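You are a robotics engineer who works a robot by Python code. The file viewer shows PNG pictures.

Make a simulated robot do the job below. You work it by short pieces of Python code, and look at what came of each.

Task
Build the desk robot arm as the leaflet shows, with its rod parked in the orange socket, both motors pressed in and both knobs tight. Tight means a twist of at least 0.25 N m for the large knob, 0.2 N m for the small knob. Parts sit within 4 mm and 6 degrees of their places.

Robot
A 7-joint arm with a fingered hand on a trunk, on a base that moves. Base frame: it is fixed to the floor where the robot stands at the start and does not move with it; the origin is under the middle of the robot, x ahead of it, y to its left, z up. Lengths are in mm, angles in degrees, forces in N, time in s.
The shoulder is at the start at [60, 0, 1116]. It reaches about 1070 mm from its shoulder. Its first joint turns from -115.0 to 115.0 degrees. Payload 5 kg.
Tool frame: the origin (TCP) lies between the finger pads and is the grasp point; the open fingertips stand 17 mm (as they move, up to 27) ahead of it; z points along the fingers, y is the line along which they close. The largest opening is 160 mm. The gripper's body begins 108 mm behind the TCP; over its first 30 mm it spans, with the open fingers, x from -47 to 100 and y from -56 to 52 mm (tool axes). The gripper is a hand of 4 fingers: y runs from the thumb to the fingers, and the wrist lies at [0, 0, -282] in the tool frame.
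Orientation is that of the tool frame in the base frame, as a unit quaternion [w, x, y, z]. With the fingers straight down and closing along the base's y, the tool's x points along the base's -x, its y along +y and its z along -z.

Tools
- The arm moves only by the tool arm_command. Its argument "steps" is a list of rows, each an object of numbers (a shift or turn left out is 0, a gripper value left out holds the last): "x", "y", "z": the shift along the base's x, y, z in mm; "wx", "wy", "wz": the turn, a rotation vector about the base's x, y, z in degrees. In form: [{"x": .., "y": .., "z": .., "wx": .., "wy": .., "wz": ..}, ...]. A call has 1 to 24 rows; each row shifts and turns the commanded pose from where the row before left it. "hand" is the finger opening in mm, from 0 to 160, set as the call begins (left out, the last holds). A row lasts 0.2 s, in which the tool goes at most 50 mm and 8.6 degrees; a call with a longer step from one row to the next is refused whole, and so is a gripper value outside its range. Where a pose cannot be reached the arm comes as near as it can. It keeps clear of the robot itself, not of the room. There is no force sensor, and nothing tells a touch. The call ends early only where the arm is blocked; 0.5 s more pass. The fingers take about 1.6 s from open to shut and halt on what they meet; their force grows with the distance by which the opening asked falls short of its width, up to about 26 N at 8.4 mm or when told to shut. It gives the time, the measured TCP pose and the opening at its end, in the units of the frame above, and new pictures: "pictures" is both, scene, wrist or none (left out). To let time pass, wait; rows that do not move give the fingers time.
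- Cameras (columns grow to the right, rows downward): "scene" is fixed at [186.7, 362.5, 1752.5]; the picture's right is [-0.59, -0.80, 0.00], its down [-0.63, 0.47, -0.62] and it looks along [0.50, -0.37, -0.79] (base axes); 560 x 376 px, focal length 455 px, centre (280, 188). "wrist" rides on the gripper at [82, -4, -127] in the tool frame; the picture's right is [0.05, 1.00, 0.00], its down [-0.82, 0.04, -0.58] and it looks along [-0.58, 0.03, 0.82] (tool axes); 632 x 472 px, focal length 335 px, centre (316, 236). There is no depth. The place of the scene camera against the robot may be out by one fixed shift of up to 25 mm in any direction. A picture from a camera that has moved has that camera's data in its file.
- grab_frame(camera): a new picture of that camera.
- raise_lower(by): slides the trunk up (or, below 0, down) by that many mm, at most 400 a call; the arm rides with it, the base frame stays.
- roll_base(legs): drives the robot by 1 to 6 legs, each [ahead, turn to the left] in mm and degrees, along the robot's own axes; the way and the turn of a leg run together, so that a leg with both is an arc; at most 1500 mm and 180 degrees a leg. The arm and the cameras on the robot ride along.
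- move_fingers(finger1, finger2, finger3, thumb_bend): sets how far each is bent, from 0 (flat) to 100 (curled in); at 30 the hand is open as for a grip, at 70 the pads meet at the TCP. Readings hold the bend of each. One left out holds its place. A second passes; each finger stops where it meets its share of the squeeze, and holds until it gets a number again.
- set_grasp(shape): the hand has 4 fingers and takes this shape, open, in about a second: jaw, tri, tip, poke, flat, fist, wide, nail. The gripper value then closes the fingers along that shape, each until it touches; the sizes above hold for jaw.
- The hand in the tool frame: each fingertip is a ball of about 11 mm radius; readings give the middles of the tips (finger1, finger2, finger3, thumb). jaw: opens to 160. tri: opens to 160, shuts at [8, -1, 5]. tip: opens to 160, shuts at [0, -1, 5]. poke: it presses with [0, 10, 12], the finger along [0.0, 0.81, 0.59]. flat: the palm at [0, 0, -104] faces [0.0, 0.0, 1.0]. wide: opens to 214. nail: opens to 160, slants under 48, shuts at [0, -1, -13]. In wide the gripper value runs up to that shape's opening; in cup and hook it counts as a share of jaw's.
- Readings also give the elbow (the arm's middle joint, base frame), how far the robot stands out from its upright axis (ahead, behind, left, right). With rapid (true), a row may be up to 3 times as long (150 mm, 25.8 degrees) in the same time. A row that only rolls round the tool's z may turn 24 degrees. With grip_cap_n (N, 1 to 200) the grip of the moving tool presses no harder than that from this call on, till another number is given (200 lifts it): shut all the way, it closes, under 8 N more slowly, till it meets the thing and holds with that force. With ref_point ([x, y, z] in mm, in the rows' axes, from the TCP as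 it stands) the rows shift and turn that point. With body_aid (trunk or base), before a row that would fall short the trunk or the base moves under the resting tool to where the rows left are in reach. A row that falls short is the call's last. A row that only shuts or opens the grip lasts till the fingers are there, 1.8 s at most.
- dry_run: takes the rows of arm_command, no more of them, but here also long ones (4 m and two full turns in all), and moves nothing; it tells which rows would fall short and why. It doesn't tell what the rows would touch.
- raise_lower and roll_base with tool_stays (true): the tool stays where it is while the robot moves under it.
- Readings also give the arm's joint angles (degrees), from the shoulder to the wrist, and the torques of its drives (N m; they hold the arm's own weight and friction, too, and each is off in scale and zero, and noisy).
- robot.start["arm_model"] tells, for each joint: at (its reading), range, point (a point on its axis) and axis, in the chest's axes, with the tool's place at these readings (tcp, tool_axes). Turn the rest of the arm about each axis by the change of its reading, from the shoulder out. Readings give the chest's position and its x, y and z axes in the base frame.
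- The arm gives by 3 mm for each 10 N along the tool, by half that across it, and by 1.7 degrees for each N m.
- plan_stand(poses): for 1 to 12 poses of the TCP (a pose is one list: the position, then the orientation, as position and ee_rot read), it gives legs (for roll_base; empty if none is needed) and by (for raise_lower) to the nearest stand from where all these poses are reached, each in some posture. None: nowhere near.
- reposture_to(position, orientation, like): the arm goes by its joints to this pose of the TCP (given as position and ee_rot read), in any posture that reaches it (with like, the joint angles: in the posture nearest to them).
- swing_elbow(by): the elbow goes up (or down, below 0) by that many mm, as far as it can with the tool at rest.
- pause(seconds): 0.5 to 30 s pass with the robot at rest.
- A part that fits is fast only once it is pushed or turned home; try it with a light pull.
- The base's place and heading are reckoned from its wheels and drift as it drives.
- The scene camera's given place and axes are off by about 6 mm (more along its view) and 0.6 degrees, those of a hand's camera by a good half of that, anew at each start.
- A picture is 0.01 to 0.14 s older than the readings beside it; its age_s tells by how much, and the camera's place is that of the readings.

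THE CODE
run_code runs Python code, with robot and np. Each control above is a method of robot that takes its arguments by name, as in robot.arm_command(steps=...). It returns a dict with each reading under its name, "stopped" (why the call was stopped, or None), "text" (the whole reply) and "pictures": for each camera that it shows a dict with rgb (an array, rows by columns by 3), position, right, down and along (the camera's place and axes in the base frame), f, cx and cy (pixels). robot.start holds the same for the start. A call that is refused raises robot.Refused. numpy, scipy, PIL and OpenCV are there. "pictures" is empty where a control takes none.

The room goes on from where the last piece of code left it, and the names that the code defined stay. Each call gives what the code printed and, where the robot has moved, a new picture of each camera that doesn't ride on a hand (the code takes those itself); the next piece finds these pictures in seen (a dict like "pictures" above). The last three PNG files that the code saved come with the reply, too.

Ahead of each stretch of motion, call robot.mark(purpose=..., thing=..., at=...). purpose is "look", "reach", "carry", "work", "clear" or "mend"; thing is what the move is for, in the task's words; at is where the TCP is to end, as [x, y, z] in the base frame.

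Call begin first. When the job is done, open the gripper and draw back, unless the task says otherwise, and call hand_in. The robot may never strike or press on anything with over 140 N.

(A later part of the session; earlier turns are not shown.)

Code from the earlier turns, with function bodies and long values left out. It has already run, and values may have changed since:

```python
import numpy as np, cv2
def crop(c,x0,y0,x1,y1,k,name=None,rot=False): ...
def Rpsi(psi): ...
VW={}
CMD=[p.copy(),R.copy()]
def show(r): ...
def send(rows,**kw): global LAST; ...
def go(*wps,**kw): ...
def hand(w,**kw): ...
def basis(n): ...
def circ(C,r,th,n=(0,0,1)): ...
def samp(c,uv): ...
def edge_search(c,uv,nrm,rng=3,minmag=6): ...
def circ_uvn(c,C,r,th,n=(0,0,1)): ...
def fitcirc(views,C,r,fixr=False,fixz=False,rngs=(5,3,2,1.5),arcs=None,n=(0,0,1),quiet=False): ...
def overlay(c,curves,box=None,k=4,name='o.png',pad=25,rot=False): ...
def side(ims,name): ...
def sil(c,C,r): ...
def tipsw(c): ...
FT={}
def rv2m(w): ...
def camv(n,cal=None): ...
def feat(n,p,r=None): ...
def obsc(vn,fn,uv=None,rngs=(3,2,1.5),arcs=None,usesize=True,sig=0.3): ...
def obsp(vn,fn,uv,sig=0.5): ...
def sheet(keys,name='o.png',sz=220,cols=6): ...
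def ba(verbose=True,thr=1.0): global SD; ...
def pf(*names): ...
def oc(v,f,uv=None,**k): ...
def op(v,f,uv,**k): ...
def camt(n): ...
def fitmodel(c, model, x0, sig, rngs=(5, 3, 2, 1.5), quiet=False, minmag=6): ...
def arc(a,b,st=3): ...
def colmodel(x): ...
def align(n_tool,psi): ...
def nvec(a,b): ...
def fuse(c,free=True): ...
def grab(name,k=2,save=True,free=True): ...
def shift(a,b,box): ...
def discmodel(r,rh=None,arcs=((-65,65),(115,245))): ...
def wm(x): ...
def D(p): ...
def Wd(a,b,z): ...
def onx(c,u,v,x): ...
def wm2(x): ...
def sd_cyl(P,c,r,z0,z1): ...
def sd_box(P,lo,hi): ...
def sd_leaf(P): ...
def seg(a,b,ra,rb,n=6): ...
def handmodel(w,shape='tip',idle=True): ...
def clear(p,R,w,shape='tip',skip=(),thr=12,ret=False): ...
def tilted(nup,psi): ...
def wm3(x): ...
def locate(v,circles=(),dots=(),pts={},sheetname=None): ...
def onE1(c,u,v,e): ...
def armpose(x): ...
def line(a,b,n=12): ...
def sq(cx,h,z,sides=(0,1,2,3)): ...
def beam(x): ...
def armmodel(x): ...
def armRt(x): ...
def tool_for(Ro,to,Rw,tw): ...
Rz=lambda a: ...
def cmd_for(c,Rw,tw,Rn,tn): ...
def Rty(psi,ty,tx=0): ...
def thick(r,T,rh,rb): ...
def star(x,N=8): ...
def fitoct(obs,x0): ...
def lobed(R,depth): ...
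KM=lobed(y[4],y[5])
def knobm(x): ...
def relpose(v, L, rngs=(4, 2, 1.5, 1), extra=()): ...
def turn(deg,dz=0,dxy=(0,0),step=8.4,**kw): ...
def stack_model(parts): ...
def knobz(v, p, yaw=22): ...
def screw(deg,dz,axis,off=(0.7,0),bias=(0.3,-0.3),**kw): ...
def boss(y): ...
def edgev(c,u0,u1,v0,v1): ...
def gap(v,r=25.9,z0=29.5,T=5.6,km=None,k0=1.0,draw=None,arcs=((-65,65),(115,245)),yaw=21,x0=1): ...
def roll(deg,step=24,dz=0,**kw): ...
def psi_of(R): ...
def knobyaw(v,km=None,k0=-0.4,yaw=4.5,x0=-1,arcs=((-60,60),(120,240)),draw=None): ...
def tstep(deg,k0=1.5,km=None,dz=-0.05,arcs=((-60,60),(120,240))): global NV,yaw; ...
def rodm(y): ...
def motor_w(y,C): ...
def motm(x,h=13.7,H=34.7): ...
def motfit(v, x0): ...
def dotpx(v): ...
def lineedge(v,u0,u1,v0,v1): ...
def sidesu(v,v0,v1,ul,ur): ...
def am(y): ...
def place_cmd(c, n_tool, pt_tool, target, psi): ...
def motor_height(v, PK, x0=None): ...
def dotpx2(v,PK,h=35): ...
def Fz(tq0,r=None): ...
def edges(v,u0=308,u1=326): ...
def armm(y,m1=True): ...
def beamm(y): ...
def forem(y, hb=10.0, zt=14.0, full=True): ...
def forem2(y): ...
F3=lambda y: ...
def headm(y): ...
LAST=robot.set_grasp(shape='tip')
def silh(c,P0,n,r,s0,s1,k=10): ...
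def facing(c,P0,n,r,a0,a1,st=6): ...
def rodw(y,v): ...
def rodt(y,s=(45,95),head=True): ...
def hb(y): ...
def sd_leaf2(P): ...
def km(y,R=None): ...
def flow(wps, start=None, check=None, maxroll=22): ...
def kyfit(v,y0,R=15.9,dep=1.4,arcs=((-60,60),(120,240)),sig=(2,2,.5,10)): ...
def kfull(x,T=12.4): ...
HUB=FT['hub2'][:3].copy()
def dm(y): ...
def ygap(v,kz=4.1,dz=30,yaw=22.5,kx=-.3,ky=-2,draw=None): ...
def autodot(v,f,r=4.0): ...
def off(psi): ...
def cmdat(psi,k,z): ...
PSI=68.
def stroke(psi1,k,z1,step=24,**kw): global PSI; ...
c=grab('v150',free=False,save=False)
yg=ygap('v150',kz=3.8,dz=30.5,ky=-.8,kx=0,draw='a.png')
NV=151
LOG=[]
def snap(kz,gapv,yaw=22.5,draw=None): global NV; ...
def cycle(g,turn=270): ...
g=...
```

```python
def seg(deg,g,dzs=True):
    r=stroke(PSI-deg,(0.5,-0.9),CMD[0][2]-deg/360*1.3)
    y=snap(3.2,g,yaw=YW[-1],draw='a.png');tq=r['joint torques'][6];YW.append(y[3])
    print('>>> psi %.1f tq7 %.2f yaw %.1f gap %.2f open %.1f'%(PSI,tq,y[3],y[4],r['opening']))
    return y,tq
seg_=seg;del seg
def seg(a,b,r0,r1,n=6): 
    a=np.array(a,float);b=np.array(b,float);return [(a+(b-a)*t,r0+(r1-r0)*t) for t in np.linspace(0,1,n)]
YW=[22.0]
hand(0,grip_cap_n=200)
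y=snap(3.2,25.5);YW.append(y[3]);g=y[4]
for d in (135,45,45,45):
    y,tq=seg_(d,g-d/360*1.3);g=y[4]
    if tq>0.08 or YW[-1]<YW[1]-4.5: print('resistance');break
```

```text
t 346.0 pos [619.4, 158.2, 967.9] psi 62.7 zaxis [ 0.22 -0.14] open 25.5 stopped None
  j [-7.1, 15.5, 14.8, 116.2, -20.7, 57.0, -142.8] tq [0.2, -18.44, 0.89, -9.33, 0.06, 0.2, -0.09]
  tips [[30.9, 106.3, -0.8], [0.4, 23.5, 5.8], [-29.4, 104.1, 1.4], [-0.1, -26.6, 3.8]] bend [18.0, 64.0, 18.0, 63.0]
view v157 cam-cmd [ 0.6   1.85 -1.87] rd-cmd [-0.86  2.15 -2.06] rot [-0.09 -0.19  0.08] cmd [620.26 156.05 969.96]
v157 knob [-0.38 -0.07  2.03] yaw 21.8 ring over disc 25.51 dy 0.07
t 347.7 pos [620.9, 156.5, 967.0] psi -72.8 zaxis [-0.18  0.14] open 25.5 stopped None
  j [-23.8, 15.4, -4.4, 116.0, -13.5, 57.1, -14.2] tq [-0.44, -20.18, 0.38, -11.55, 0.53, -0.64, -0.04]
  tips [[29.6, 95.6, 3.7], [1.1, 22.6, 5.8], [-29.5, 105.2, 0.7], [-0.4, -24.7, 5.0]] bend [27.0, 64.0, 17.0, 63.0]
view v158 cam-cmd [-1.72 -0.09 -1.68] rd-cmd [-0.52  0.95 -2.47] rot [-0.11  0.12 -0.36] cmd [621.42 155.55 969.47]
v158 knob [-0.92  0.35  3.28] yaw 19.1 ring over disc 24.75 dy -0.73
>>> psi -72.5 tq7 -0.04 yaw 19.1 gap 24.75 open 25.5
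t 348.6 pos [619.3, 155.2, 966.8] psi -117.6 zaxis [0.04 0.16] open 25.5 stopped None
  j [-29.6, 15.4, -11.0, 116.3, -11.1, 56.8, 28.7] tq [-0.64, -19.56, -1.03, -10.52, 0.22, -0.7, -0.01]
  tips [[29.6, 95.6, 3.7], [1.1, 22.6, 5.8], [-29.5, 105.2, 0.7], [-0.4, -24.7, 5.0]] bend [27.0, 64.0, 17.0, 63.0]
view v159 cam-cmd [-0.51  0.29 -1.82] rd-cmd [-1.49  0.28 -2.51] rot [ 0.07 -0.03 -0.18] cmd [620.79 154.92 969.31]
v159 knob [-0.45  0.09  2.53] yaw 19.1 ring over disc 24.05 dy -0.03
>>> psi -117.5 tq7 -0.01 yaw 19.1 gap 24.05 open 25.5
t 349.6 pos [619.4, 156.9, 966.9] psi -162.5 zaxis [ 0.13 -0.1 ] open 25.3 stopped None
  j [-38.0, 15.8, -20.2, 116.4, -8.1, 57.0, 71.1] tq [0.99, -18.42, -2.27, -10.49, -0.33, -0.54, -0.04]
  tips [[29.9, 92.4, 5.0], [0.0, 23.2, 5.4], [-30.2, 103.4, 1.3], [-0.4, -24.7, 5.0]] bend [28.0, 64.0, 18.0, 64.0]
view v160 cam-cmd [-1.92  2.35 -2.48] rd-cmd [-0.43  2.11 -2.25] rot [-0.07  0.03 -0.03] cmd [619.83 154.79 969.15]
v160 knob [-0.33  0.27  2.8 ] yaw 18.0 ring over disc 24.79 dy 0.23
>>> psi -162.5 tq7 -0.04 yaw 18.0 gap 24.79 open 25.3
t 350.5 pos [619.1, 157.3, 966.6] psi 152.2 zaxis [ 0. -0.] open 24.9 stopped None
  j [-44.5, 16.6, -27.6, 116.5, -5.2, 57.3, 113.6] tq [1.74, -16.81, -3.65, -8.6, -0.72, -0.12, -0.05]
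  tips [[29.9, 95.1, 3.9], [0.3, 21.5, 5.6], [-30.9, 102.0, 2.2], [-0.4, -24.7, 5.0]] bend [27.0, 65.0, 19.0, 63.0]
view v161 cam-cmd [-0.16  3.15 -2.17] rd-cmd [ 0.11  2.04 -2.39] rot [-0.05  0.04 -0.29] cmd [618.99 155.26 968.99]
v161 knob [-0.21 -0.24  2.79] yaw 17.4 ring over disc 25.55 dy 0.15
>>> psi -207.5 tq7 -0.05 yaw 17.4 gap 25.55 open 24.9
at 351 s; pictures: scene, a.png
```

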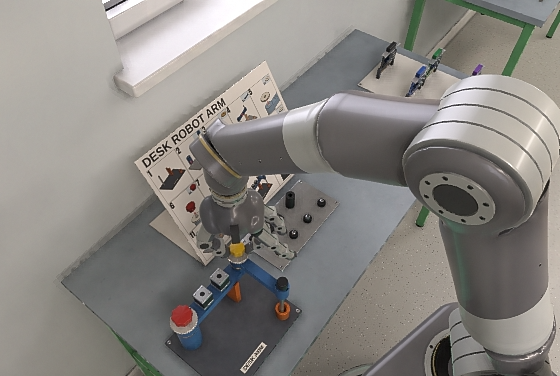

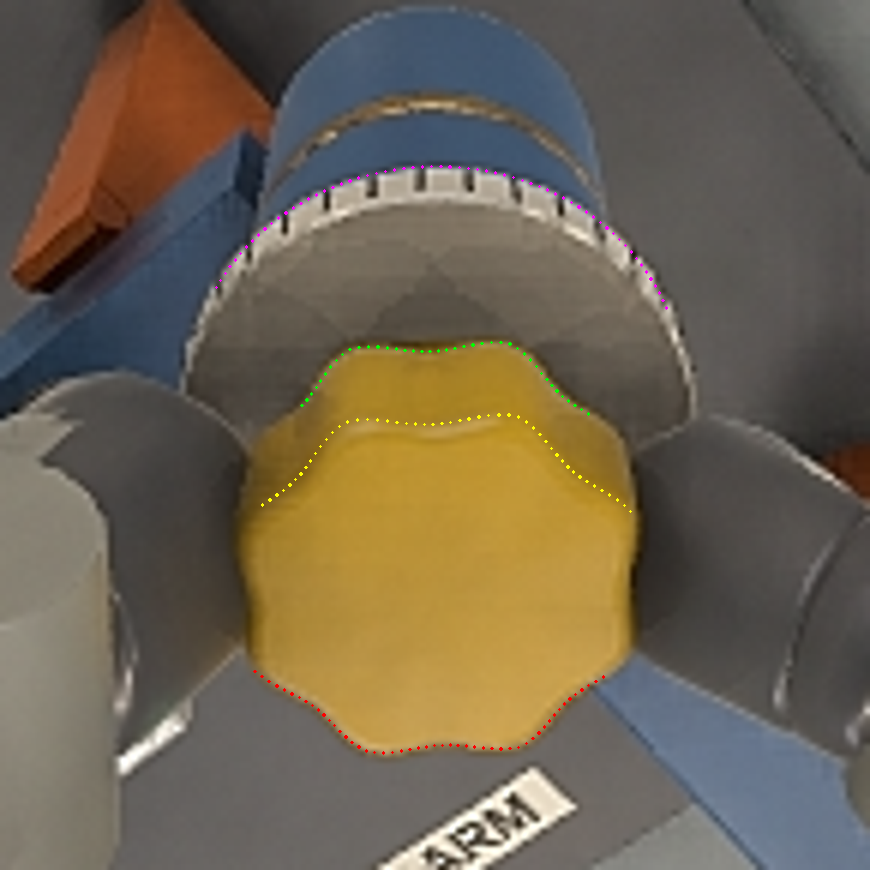

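```python
hand(42,grip_cap_n=200)
y=snap(3.5,24.2,yaw=17.5,draw='a.png')
stroke(PSI+270+(21.5-y[3]),(0,-0.8),CMD[0][2]+0.3)
y=snap(3.2,24.6,draw='b.png');print(PSI,NV)
side([crop(VW[v],260,115,375,200,8) for v in ('v156','v%d'%(NV-1))],'c.png')
```

```text
t 351.9 pos [617.6, 157.1, 967.5] psi 152.8 zaxis [ 0.08 -0.14] open 41.8 stopped None
  j [-44.4, 16.6, -27.6, 116.5, -5.4, 57.4, 113.2] tq [0.57, -16.94, -2.38, -9.54, -0.14, -0.22, -0.04]
  tips [[29.8, 123.5, -12.9], [0.0, 32.3, 6.0], [-29.9, 124.4, -12.8], [0.0, -34.1, 4.7]] bend [3.0, 59.0, 2.0, 60.0]
view v162 cam-cmd [-0.75  0.71 -2.43] rd-cmd [-1.39  1.84 -1.49] rot [-0.06  0.15  0.11] cmd [618.99 155.26 968.99]
v162 knob [-0.2  -1.46  2.81] yaw 17.8 ring over disc 25.71 dy 0.08
t 354.9 pos [619.6, 158.0, 968.1] psi 66.9 zaxis [ 0.29 -0.22] open 41.8 stopped None
  j [-6.1, 15.6, 16.0, 116.3, -21.2, 56.9, -146.5] tq [0.23, -17.9, 0.08, -9.41, -0.15, -0.18, -0.04]
  tips [[29.2, 124.8, -14.8], [0.0, 32.3, 6.0], [-29.9, 121.6, -13.0], [0.0, -34.1, 4.7]] bend [2.0, 59.0, 2.0, 60.0]
view v163 cam-cmd [-0.33  2.84 -1.71] rd-cmd [-0.65  2.   -1.19] rot [-0.16 -0.17  0.53] cmd [620.25 156.   969.29]
v163 knob [-0.84 -0.9   3.06] yaw 22.0 ring over disc 24.45 dy -0.36
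66.24638135642503 164
at 355 s; pictures: scene, a.png, b.png, c.png
```

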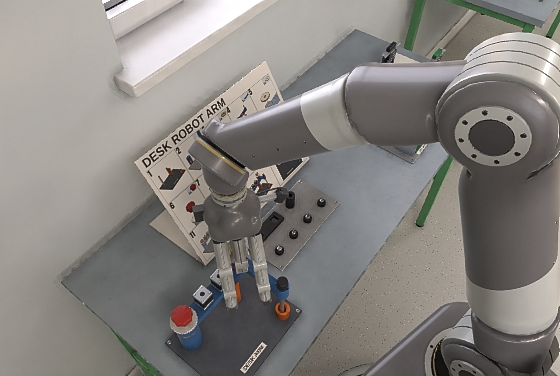

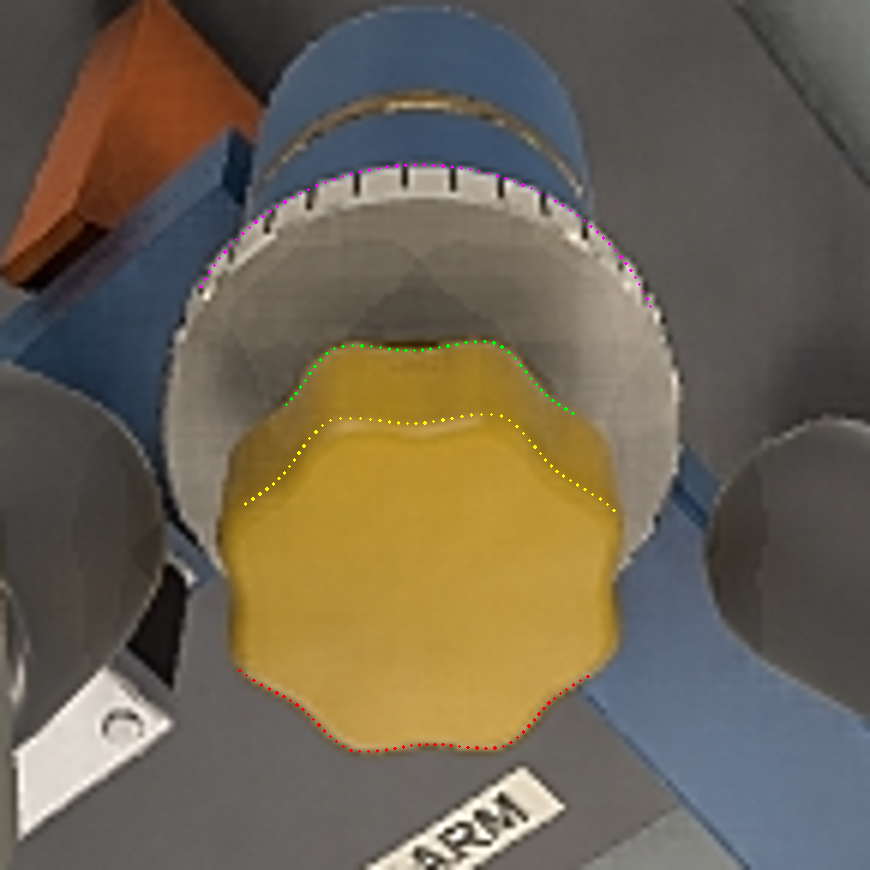

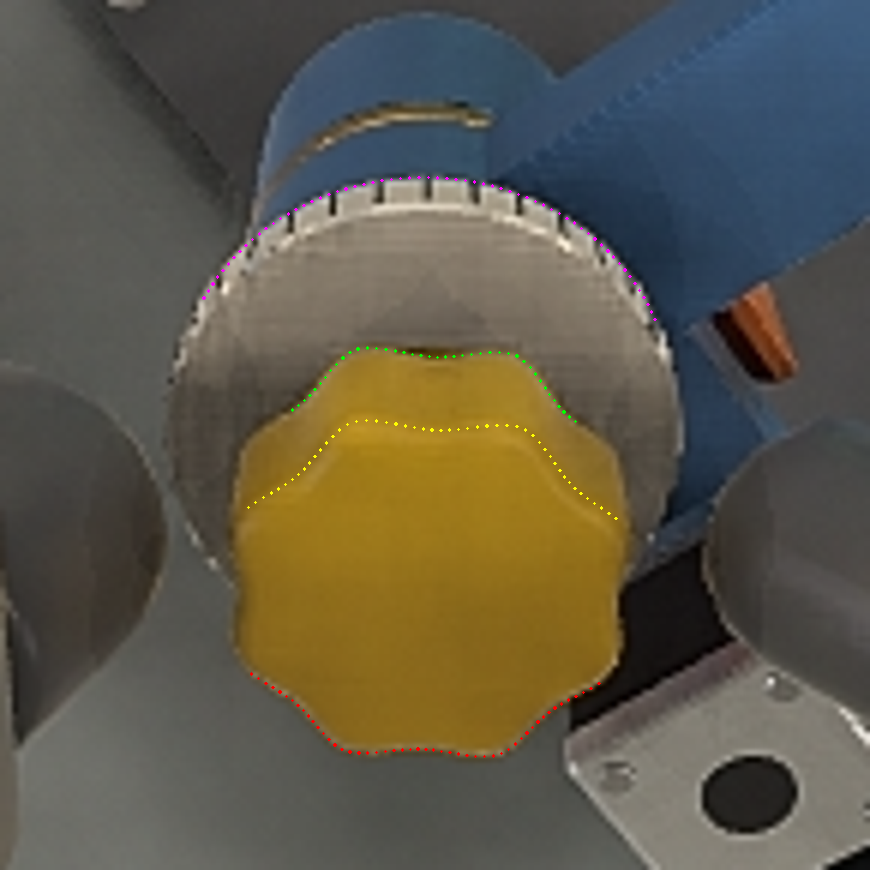

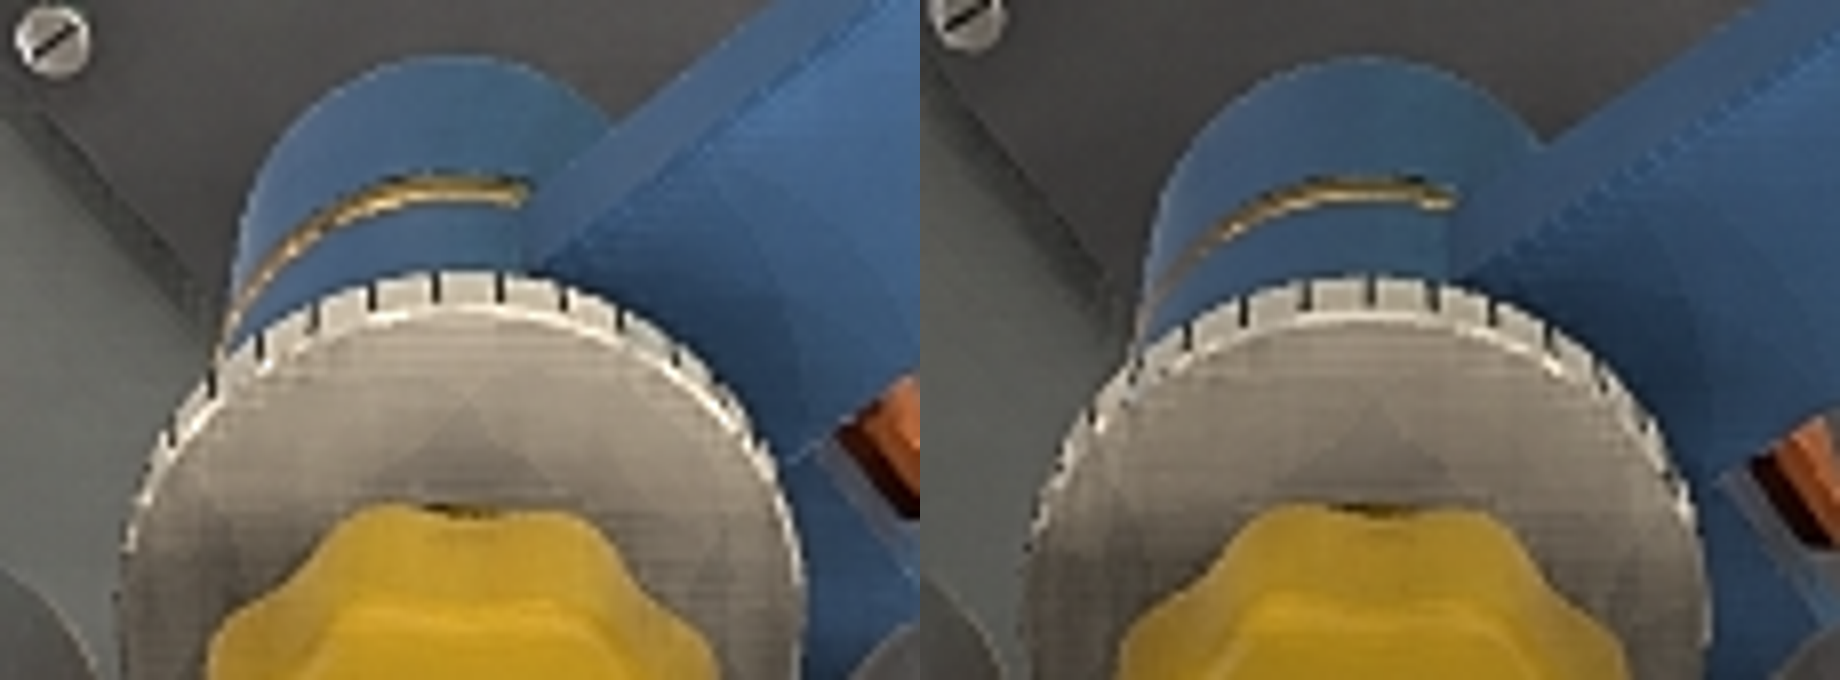

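```python
go((cmdat(PSI,(0.6,-0.9),CMD[0][2]+0.7),None,2))
hand(0,grip_cap_n=200)
y=snap(3.2,24.4);YW=[22,y[3]];g=y[4]
for d in (45,45,45,45,45,45):
    y,tq=seg_(d,24.2)
    if tq>0.06 or YW[-1]<YW[-2]-3.2 or YW[-1]<16: print('resistance');break
```

```text
t 355.4 pos [620.0, 157.5, 968.5] psi 66.6 zaxis [ 0.28 -0.22] open 41.8 stopped None
  j [-6.2, 15.6, 15.9, 116.2, -21.2, 57.0, -146.1] tq [-0.23, -17.52, 0.63, -9.42, -0.08, -0.04, 0.01]
  tips [[29.2, 124.8, -14.8], [0.0, 32.3, 6.0], [-29.9, 121.6, -13.0], [0.0, -34.1, 4.7]] bend [2.0, 59.0, 2.0, 60.0]
t 356.9 pos [619.5, 158.1, 967.4] psi 66.4 zaxis [ 0.28 -0.22] open 26.0 stopped None
  j [-6.2, 15.7, 15.9, 116.2, -21.2, 56.9, -146.1] tq [0.51, -18.41, 0.85, -9.55, -0.01, 0.25, -0.1]
  tips [[30.1, 110.6, -4.1], [0.3, 21.6, 6.3], [-30.5, 107.9, -1.8], [-0.6, -25.1, 3.5]] bend [14.0, 64.0, 16.0, 63.0]
view v164 cam-cmd [ 0.02  2.41 -1.76] rd-cmd [-0.91  1.51 -2.59] rot [-0.13 -0.21  0.15] cmd [620.41 156.59 969.99]
v164 knob [ 0.44 -0.18  2.47] yaw 21.7 ring over disc 24.60 dy -0.22
t 357.7 pos [621.6, 158.1, 967.6] psi 21.5 zaxis [0. 0.] open 25.9 stopped None
  j [-11.7, 15.5, 9.5, 116.0, -18.6, 57.0, -103.5] tq [-0.07, -19.56, 1.36, -9.19, 0.52, 0.24, 0.08]
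  tips [[29.4, 98.4, 4.4], [0.3, 21.6, 6.3], [-30.7, 98.9, 2.0], [-0.6, -25.1, 3.5]] bend [24.0, 64.0, 24.0, 63.0]
view v165 cam-cmd [ 0.09 -0.62 -2.33] rd-cmd [ 0.66  1.37 -2.22] rot [0.02 0.02 0.08] cmd [620.94 156.73 969.82]
v165 knob [ 0.33 -0.12  2.92] yaw 19.7 ring over disc 24.29 dy -0.15
>>> psi 21.2 tq7 0.08 yaw 19.7 gap 24.29 open 25.9
resistance
at 358 s; pictures: scene, a.png
```

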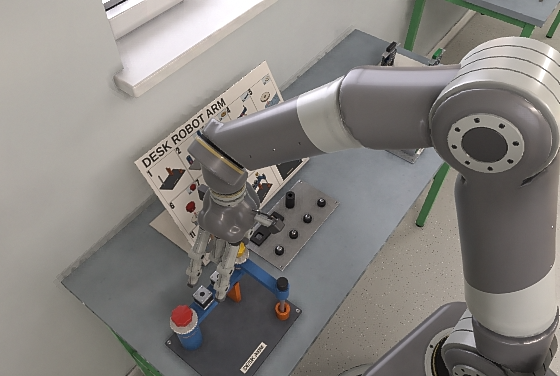

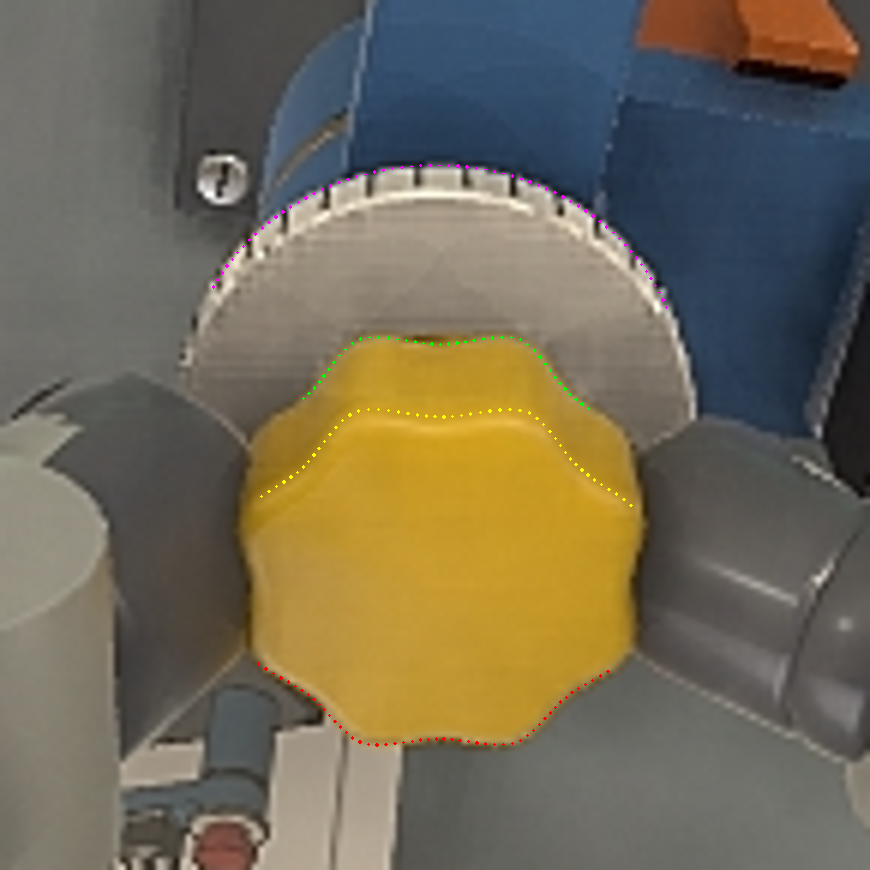

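```python
rr=[robot.grab_frame(camera='wrist') for _ in range(4)]
print([k for k in rr[0] if k not in('pictures',)]);print([q.get('joint torques') for q in rr])
for d in (12,12):
    y,tq=seg_(d,24.2)
    if YW[-1]<YW[-2]-3.2 or tq>0.26: break
```

```text
['stopped', 'text', 'taken']
[None, None, None, None]
t 358.3 pos [621.7, 157.8, 967.5] psi 9.5 zaxis [-0.01  0.11] open 25.9 stopped None
  j [-13.1, 15.5, 7.8, 115.9, -18.0, 57.0, -92.2] tq [-1.04, -19.61, 0.85, -9.7, 0.57, 0.26, 0.0]
  tips [[29.4, 98.4, 4.4], [0.3, 21.6, 6.3], [-30.1, 95.6, 3.5], [-0.6, -25.1, 3.5]] bend [24.0, 64.0, 26.0, 63.0]
view v166 cam-cmd [ 2.12 -0.87 -2.11] rd-cmd [ 0.6   1.12 -2.28] rot [-0.02 -0.12  0.23] cmd [621.1  156.68 969.78]
v166 knob [ 0.32 -0.05  2.96] yaw 19.5 ring over disc 24.05 dy -0.13
>>> psi 9.2 tq7 0.00 yaw 19.5 gap 24.05 open 25.9
t 358.9 pos [621.9, 156.0, 967.6] psi -2.7 zaxis [-0.23  0.01] open 25.9 stopped None
  j [-14.6, 15.4, 6.1, 116.0, -17.3, 56.9, -80.7] tq [-1.33, -19.86, 1.12, -9.52, 0.64, 0.14, -0.02]
  tips [[29.4, 98.4, 4.4], [0.3, 21.6, 6.3], [-30.1, 95.6, 3.5], [-0.6, -25.1, 3.5]] bend [24.0, 64.0, 26.0, 63.0]
view v167 cam-cmd [ 1.51 -1.58 -2.14] rd-cmd [ 0.66 -0.59 -2.14] rot [-0.03 -0.07  0.01] cmd [621.24 156.59 969.74]
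v167 knob [ 0.24 -0.02  3.06] yaw 19.1 ring over disc 24.10 dy -0.20
>>> psi -2.8 tq7 -0.02 yaw 19.1 gap 24.10 open 25.9
at 359 s; pictures: scene, a.png
```

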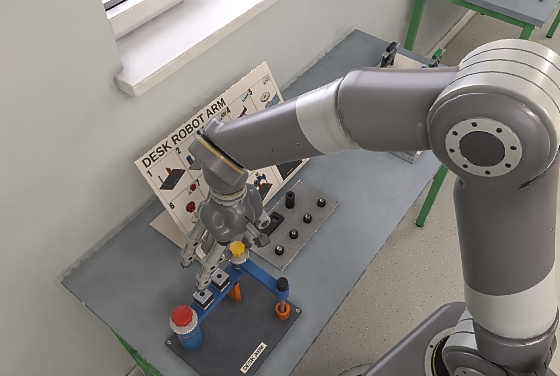

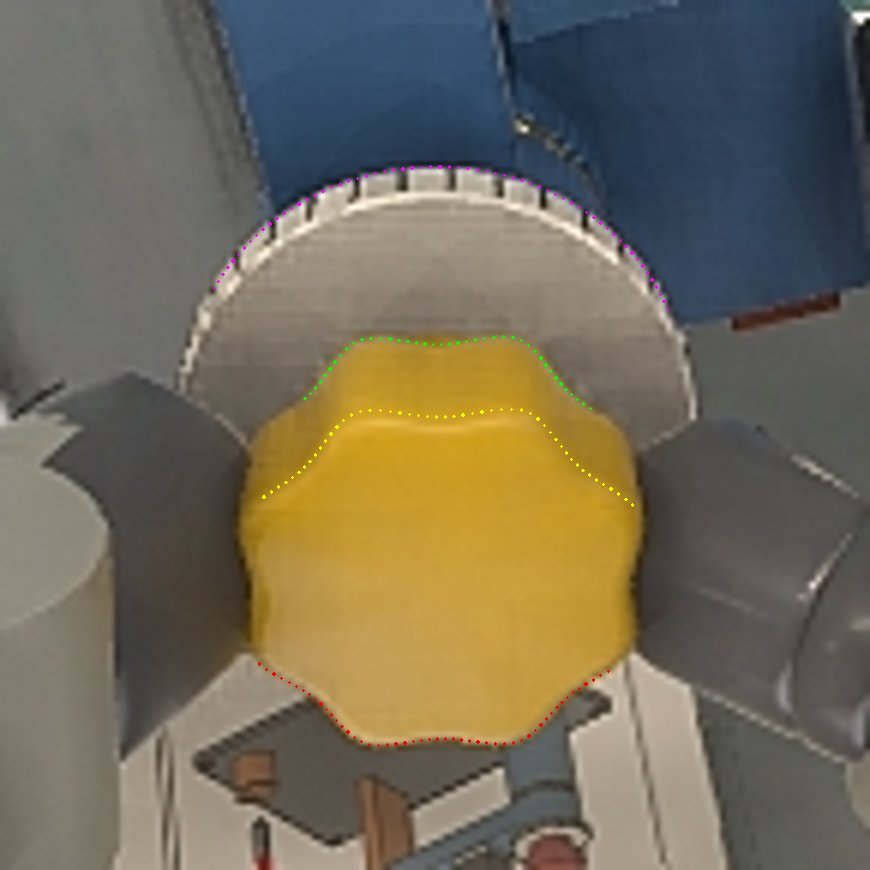

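```python
while PSI>-190:
    y,tq=seg_(30,24.0)
    if tq>0.07 or YW[-1]<YW[-2]-2.5 or YW[-1]<15: print('resistance');break
```

```text
t 359.6 pos [621.0, 155.9, 967.6] psi -32.5 zaxis [0. 0.] open 25.9 stopped None
  j [-18.3, 15.3, 1.9, 116.1, -15.8, 56.8, -52.1] tq [-2.62, -19.09, 2.09, -10.28, 1.15, 0.35, 0.07]
  tips [[29.4, 98.4, 4.4], [0.3, 21.6, 6.3], [-30.1, 95.6, 3.5], [-0.6, -25.1, 3.5]] bend [24.0, 65.0, 26.0, 63.0]
view v168 cam-cmd [-0.74  0.3  -2.7 ] rd-cmd [-0.48 -0.32 -2.03] rot [ 0.02 -0.03  0.13] cmd [621.48 156.22 969.63]
v168 knob [-0.08 -0.1   3.34] yaw 18.1 ring over disc 23.79 dy 0.00
>>> psi -32.8 tq7 0.07 yaw 18.1 gap 23.79 open 25.9
t 360.4 pos [620.3, 155.4, 967.4] psi -62.2 zaxis [-0.16 -0.04] open 25.9 stopped None
  j [-22.0, 15.3, -2.4, 116.1, -14.3, 56.8, -23.9] tq [-1.66, -19.05, 1.24, -9.89, 0.97, -0.34, 0.13]
  tips [[29.4, 98.4, 4.4], [0.3, 21.6, 6.3], [-30.1, 95.6, 3.5], [-0.6, -25.1, 3.5]] bend [24.0, 65.0, 26.0, 63.0]
view v169 cam-cmd [-0.69 -1.24 -2.63] rd-cmd [-1.18 -0.32 -2.12] rot [-0.07 -0.01  0.61] cmd [621.48 155.72 969.52]
v169 knob [-0.02  0.15  3.  ] yaw 16.4 ring over disc 23.97 dy -0.13
>>> psi -62.8 tq7 0.13 yaw 16.4 gap 23.97 open 25.9
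resistance
at 361 s; pictures: scene, a.png
```

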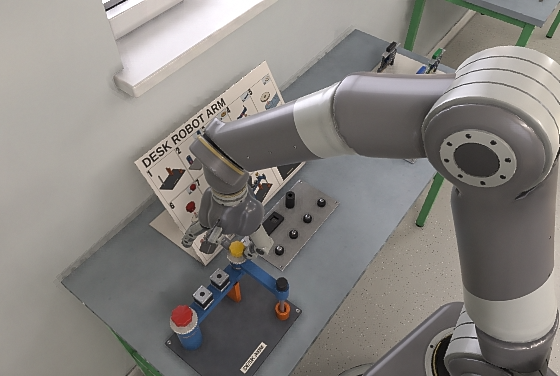

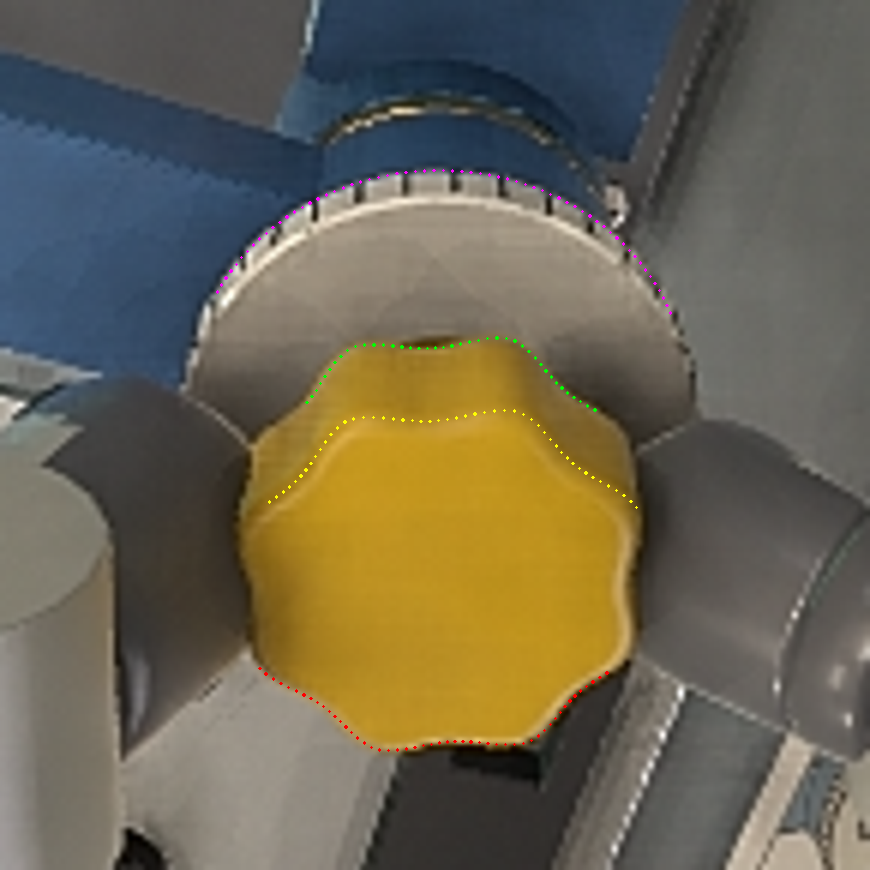

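```python
TQ=[]
for i in range(4):
    y,tq=seg_(8,24.0);TQ.append(tq)
    if YW[-1]<YW[-2]-3.5 or (len(TQ)>1 and (TQ[-1]+TQ[-2])/2>0.245): break
print(TQ,YW[-6:])
```

```text
t 363.3 pos [620.0, 155.1, 967.4] psi -70.2 zaxis [-0.07 -0.09] open 26.4 stopped None
  j [-23.0, 15.3, -3.6, 116.2, -13.9, 56.8, -16.1] tq [-1.59, -18.88, 0.91, -10.1, 0.93, -0.2, 0.19]
  tips [[29.4, 98.4, 4.4], [0.3, 21.6, 6.3], [-30.1, 95.6, 3.5], [-0.6, -25.1, 3.5]] bend [24.0, 65.0, 26.0, 63.0]
view v170 cam-cmd [-1.66 -1.4  -2.81] rd-cmd [-1.43 -0.48 -2.09] rot [-0.02 -0.11  0.47] cmd [621.43 155.58 969.49]
v170 knob [0.15 0.16 3.09] yaw 15.2 ring over disc 23.92 dy -0.08
>>> psi -70.8 tq7 0.19 yaw 15.2 gap 23.92 open 26.4
t 363.8 pos [619.3, 155.9, 967.6] psi -78.4 zaxis [ 0.02 -0.16] open 25.9 stopped None
  j [-24.1, 15.2, -4.8, 116.3, -13.5, 56.7, -8.4] tq [-1.5, -18.74, 0.66, -10.27, 0.99, -0.2, 0.27]
  tips [[29.4, 98.4, 4.4], [0.3, 21.6, 6.3], [-30.1, 95.6, 3.5], [0.3, -24.1, 4.6]] bend [24.0, 65.0, 26.0, 63.0]
view v171 cam-cmd [-1.72 -0.7  -2.3 ] rd-cmd [-2.06  0.46 -1.86] rot [-0.18 -0.04  0.32] cmd [621.36 155.44 969.46]
v171 knob [0.21 0.28 3.39] yaw 13.7 ring over disc 23.86 dy -0.01
>>> psi -78.8 tq7 0.27 yaw 13.7 gap 23.86 open 25.9
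t 364.3 pos [619.2, 156.1, 967.6] psi -86.2 zaxis [-0.08 -0.08] open 25.9 stopped None
  j [-25.1, 15.3, -5.9, 116.2, -13.2, 56.8, -1.0] tq [-1.77, -18.7, 0.72, -11.29, 1.03, -0.37, 0.26]
  tips [[29.4, 98.4, 4.4], [0.3, 21.6, 6.3], [-30.1, 95.6, 3.5], [0.3, -24.1, 4.6]] bend [24.0, 65.0, 26.0, 63.0]
view v172 cam-cmd [-0.84 -0.89 -3.23] rd-cmd [-2.08  0.79 -1.83] rot [-0.15 -0.    0.63] cmd [621.28 155.31 969.43]
v172 knob [0.47 0.33 3.06] yaw 11.9 ring over disc 23.82 dy 0.01
>>> psi -86.8 tq7 0.26 yaw 11.9 gap 23.82 open 25.9
[0.19, 0.27, 0.26] [np.float64(19.099622737582035), np.float64(18.110112616596464), np.float64(16.39241206413358), np.float64(15.241256081305917), np.float64(13.694864961411628), np.float64(11.926695250014003)]
at 364 s; pictures: scene, a.png
```

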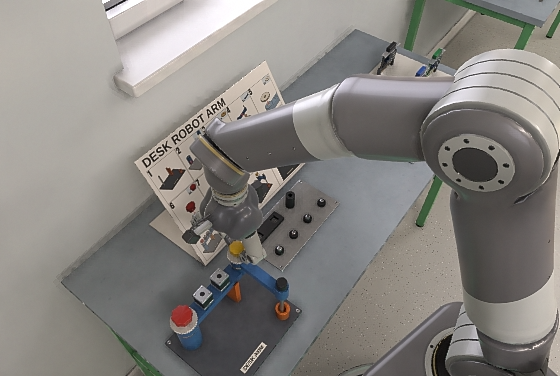

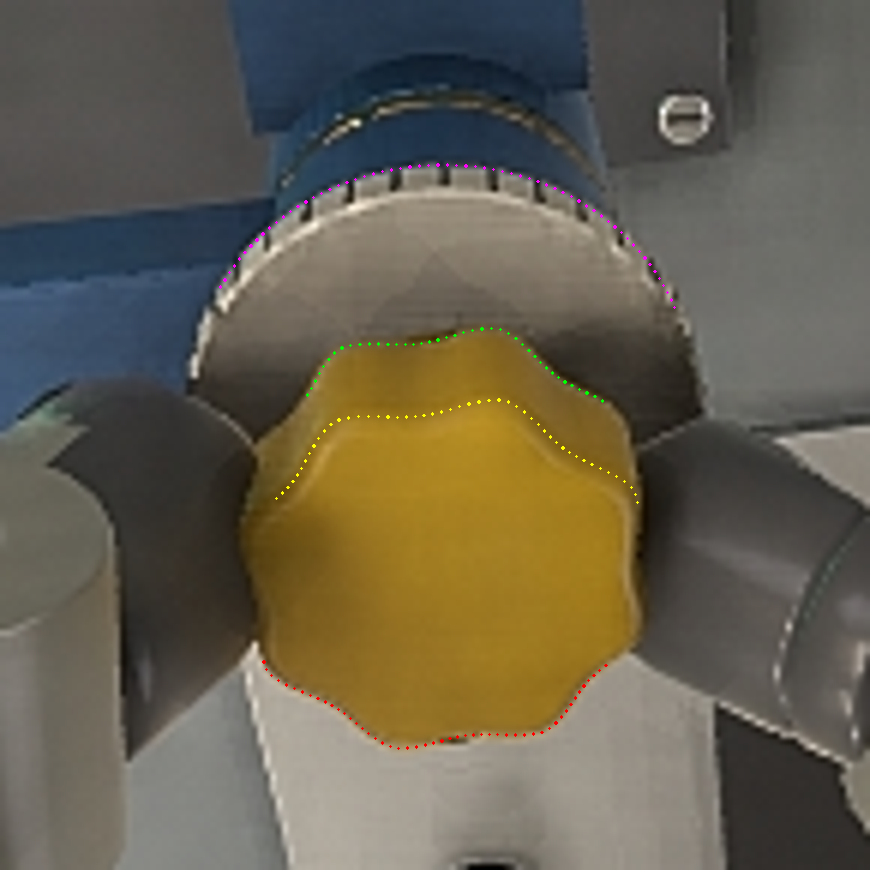

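```python
robot.mark(purpose='clear',thing='small knob',at=[560,170,1080])
a0=(psi_of(VW['v%d'%(NV-1)]['R'])-YW[-1])%45
hand(60,grip_cap_n=200)
y=snap(3.5,23.9,yaw=12.5);print('knob angle before/after',a0,(psi_of(VW['v%d'%(NV-1)]['R'])-y[3])%45,'tq7 free',LAST['joint torques'][6])
go((CMD[0]+[0,0,45],None,22),(Wd(600,20,1060),-70,40),(Wd(560,45,1085),-55,35),hand=110)
c=grab('v180',free=False)
s=robot.grab_frame(camera='scene')['pictures']['scene'];crop(s,130,190,370,376,6,'a.png')
```

```text
t 365.8 pos [620.7, 156.0, 967.4] psi -86.5 zaxis [-0.07 -0.25] open 60.3 stopped None
  j [-25.3, 15.3, -5.9, 116.1, -13.1, 56.9, -0.5] tq [0.22, -18.19, -0.87, -9.44, -0.11, -0.28, -0.01]
  tips [[29.5, 124.1, -14.2], [-0.5, 41.6, 6.0], [-30.2, 124.1, -13.6], [0.6, -42.4, 3.9]] bend [2.0, 55.0, 2.0, 55.0]
view v173 cam-cmd [-1.1   0.37 -1.3 ] rd-cmd [-0.58  0.69 -2.03] rot [-0.1  -0.01  0.29] cmd [621.28 155.31 969.43]
v173 knob [-1.72 -0.23  3.48] yaw 10.3 ring over disc 23.95 dy 0.04
knob angle before/after 36.917705406121584 38.188353604494495 tq7 free -0.01
t 367.7 pos [527.2, 195.1, 1084.1] psi -54.9 zaxis [0.06 0.36] open 105.8 stopped None
  j [-29.4, -2.7, 0.3, 119.0, -20.6, 74.9, -26.7] tq [0.65, -12.43, -0.38, -11.1, 0.05, -0.21, -0.05]
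  tips [[30.4, 124.0, -15.0], [-0.3, 65.8, 5.7], [-30.2, 124.1, -13.6], [0.6, -66.6, 3.9]] bend [2.0, 43.0, 2.0, 44.0]
view v180 cam-cmd [ 0.81 -1.15 -0.05] rd-cmd [-0.41  2.08 -0.9 ] rot [ 0.34 -0.04  0.27] cmd [ 527.61  193.02 1085.  ]
at 368 s; pictures: scene, w_v180.png, a.png
```

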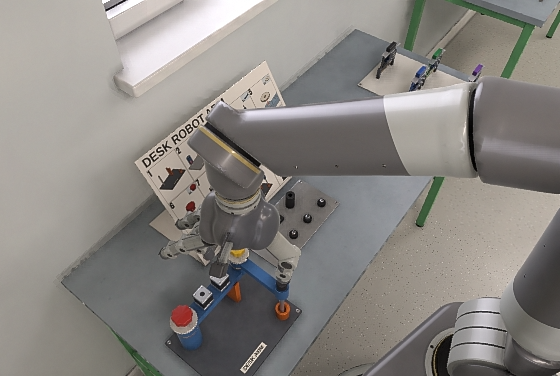

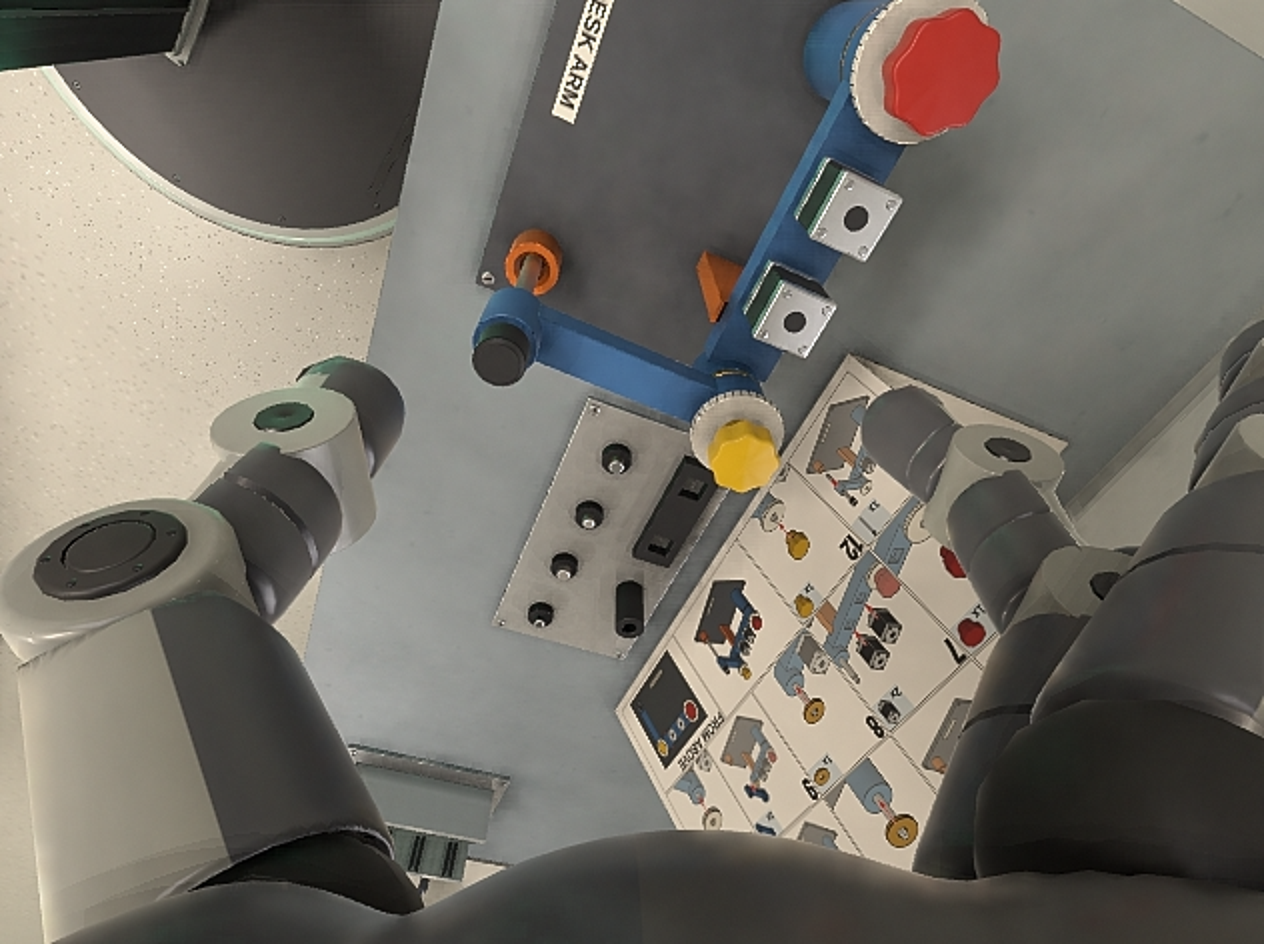

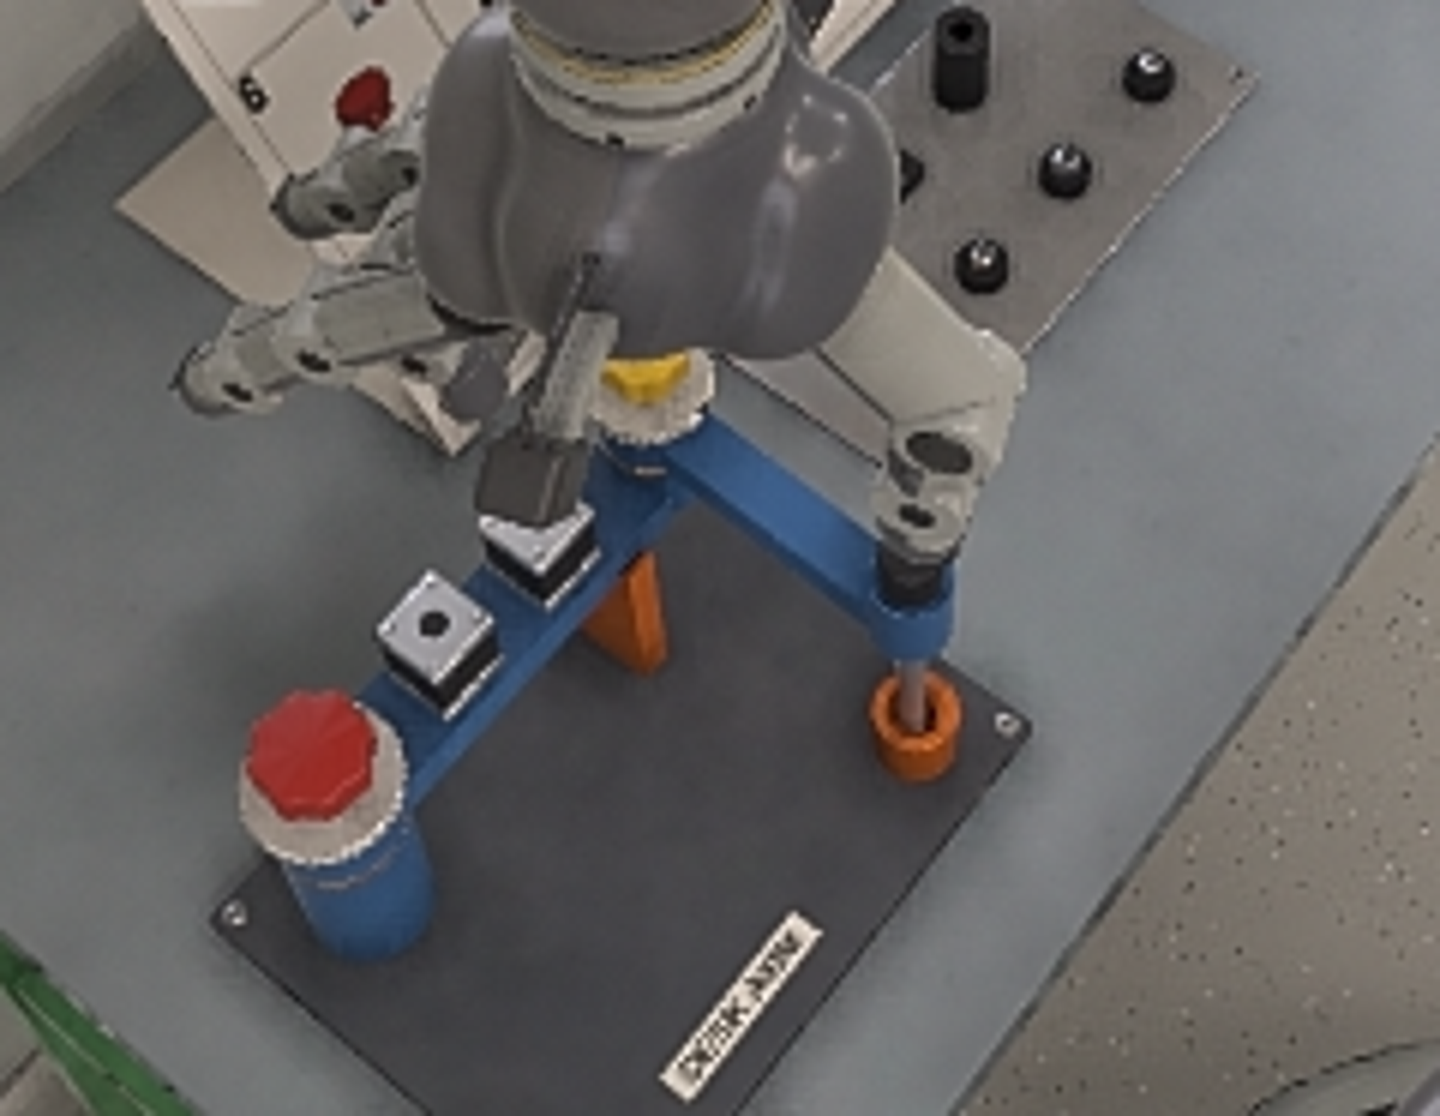

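```python
c=locate('v180',dots=('md1','md2'),pts={'p2':(487,278),'t3':(595,409)})
print('motor dots res above; red knob angle:')
for v in ('v88','v104','v136','v180'):
    cv=camv(v);best=[]
    for y0 in (0,15,30):
        y=fitmodel(cv,lambda y:KM(np.r_[y[:3],0,0,y[3]],arcs=((0,357),)),[577.6,310.2,935.5,y0],np.array([2,2,1,20]),rngs=(3,2,1.5,1),quiet=True);best.append(np.round(np.r_[y[:3],y[3]%45],1))
    print(v,best[0],[b[3] for b in best])
c46=camv('v146');dn=np.array([0,0,-1.])
def rh(y): return [[facing(cc,np.array(y[:3]),dn,10.85,100,260)] for cc in (c,c46)]
yh=fitmodel([c,c46],rh,[509,126.5,959],np.array([3,3,3]),rngs=(4,3,2,1.5,1))
def hb2(y): return [[facing(cc,np.array(y[:3]),dn,13.9,*a,5) for a in ((60,110),(-110,-60))] for cc in (c,c46)]
yb2=fitmodel([c,c46],hb2,[509,126.5,943],np.array([2,2,2]),rngs=(3,2,1.5,1),minmag=3)
print('head underside',yh[2]-15.7,'hub top',yb2[2],'tip',yh[2]-144,'socket top',FT['sock'][2],'offset from socket',yh[:2]-FT['sock'][:2])
side([overlay(c,rh(yh)[0]+hb2(yb2)[0],box=[225,105,300,200],k=8,name=None,rot=True),crop(c,335,0,510,255,3,rot=True),overlay(c46,rh(yh)[1]+hb2(yb2)[1],box=[405,0,595,100],k=4,name=None)],'a.png')
```

```text
v180 res {'md1': [0.0, -0.3], 'md2': [-0.1, -0.1], 'p2': [0.4, 0.1], 't3': [-0.4, 0.6]} tcp-cmd [-0.52  1.07 -0.71]
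motor dots res above; red knob angle:
v88 [578.  312.4 934.9  31.5] [np.float64(31.5), np.float64(31.5), np.float64(31.5)]
v104 [577.9 311.3 935.1  30.9] [np.float64(30.9), np.float64(30.9), np.float64(30.9)]
v136 [578.  312.3 933.1  30.9] [np.float64(30.9), np.float64(30.9), np.float64(30.9)]
v180 [579.  310.7 933.7  31.4] [np.float64(31.4), np.float64(31.4), np.float64(31.5)]
fit [508.07 128.18 959.56] med 0.28 n 33
fit [509.25 125.88 944.27] med 0.17 n 34
head underside 943.858308884502 hub top 944.2749018564513 tip 815.558308884502 socket top 833.577416335909 offset from socket [-1.42  2.46]
at 368 s; pictures: a.png
```

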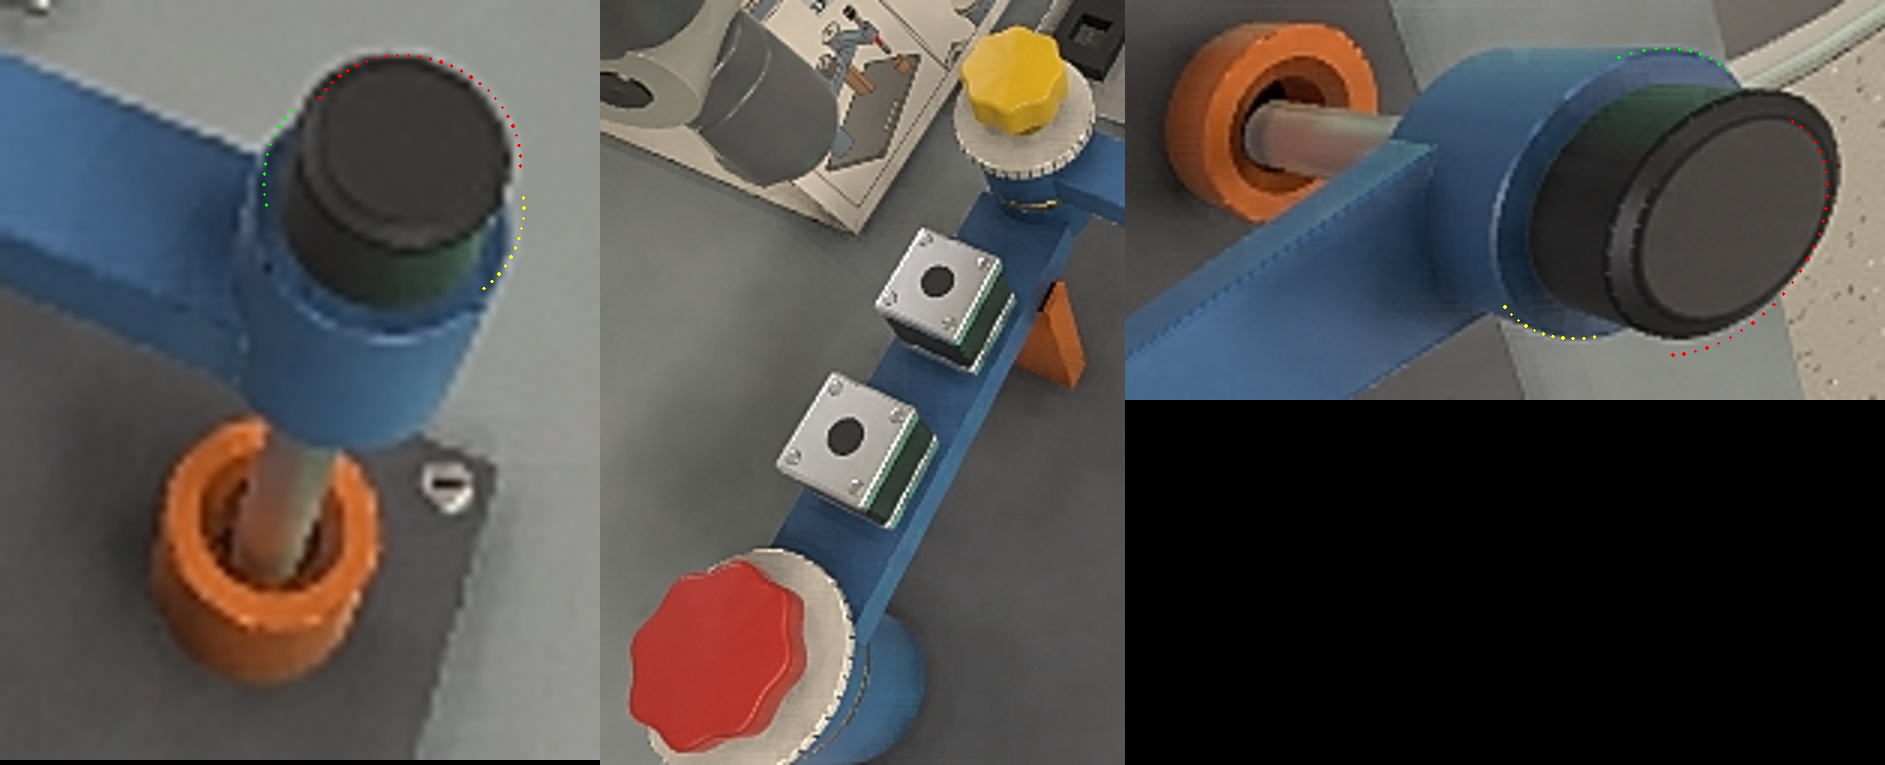

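Request:
hand_in()

```text
Handed in.
```

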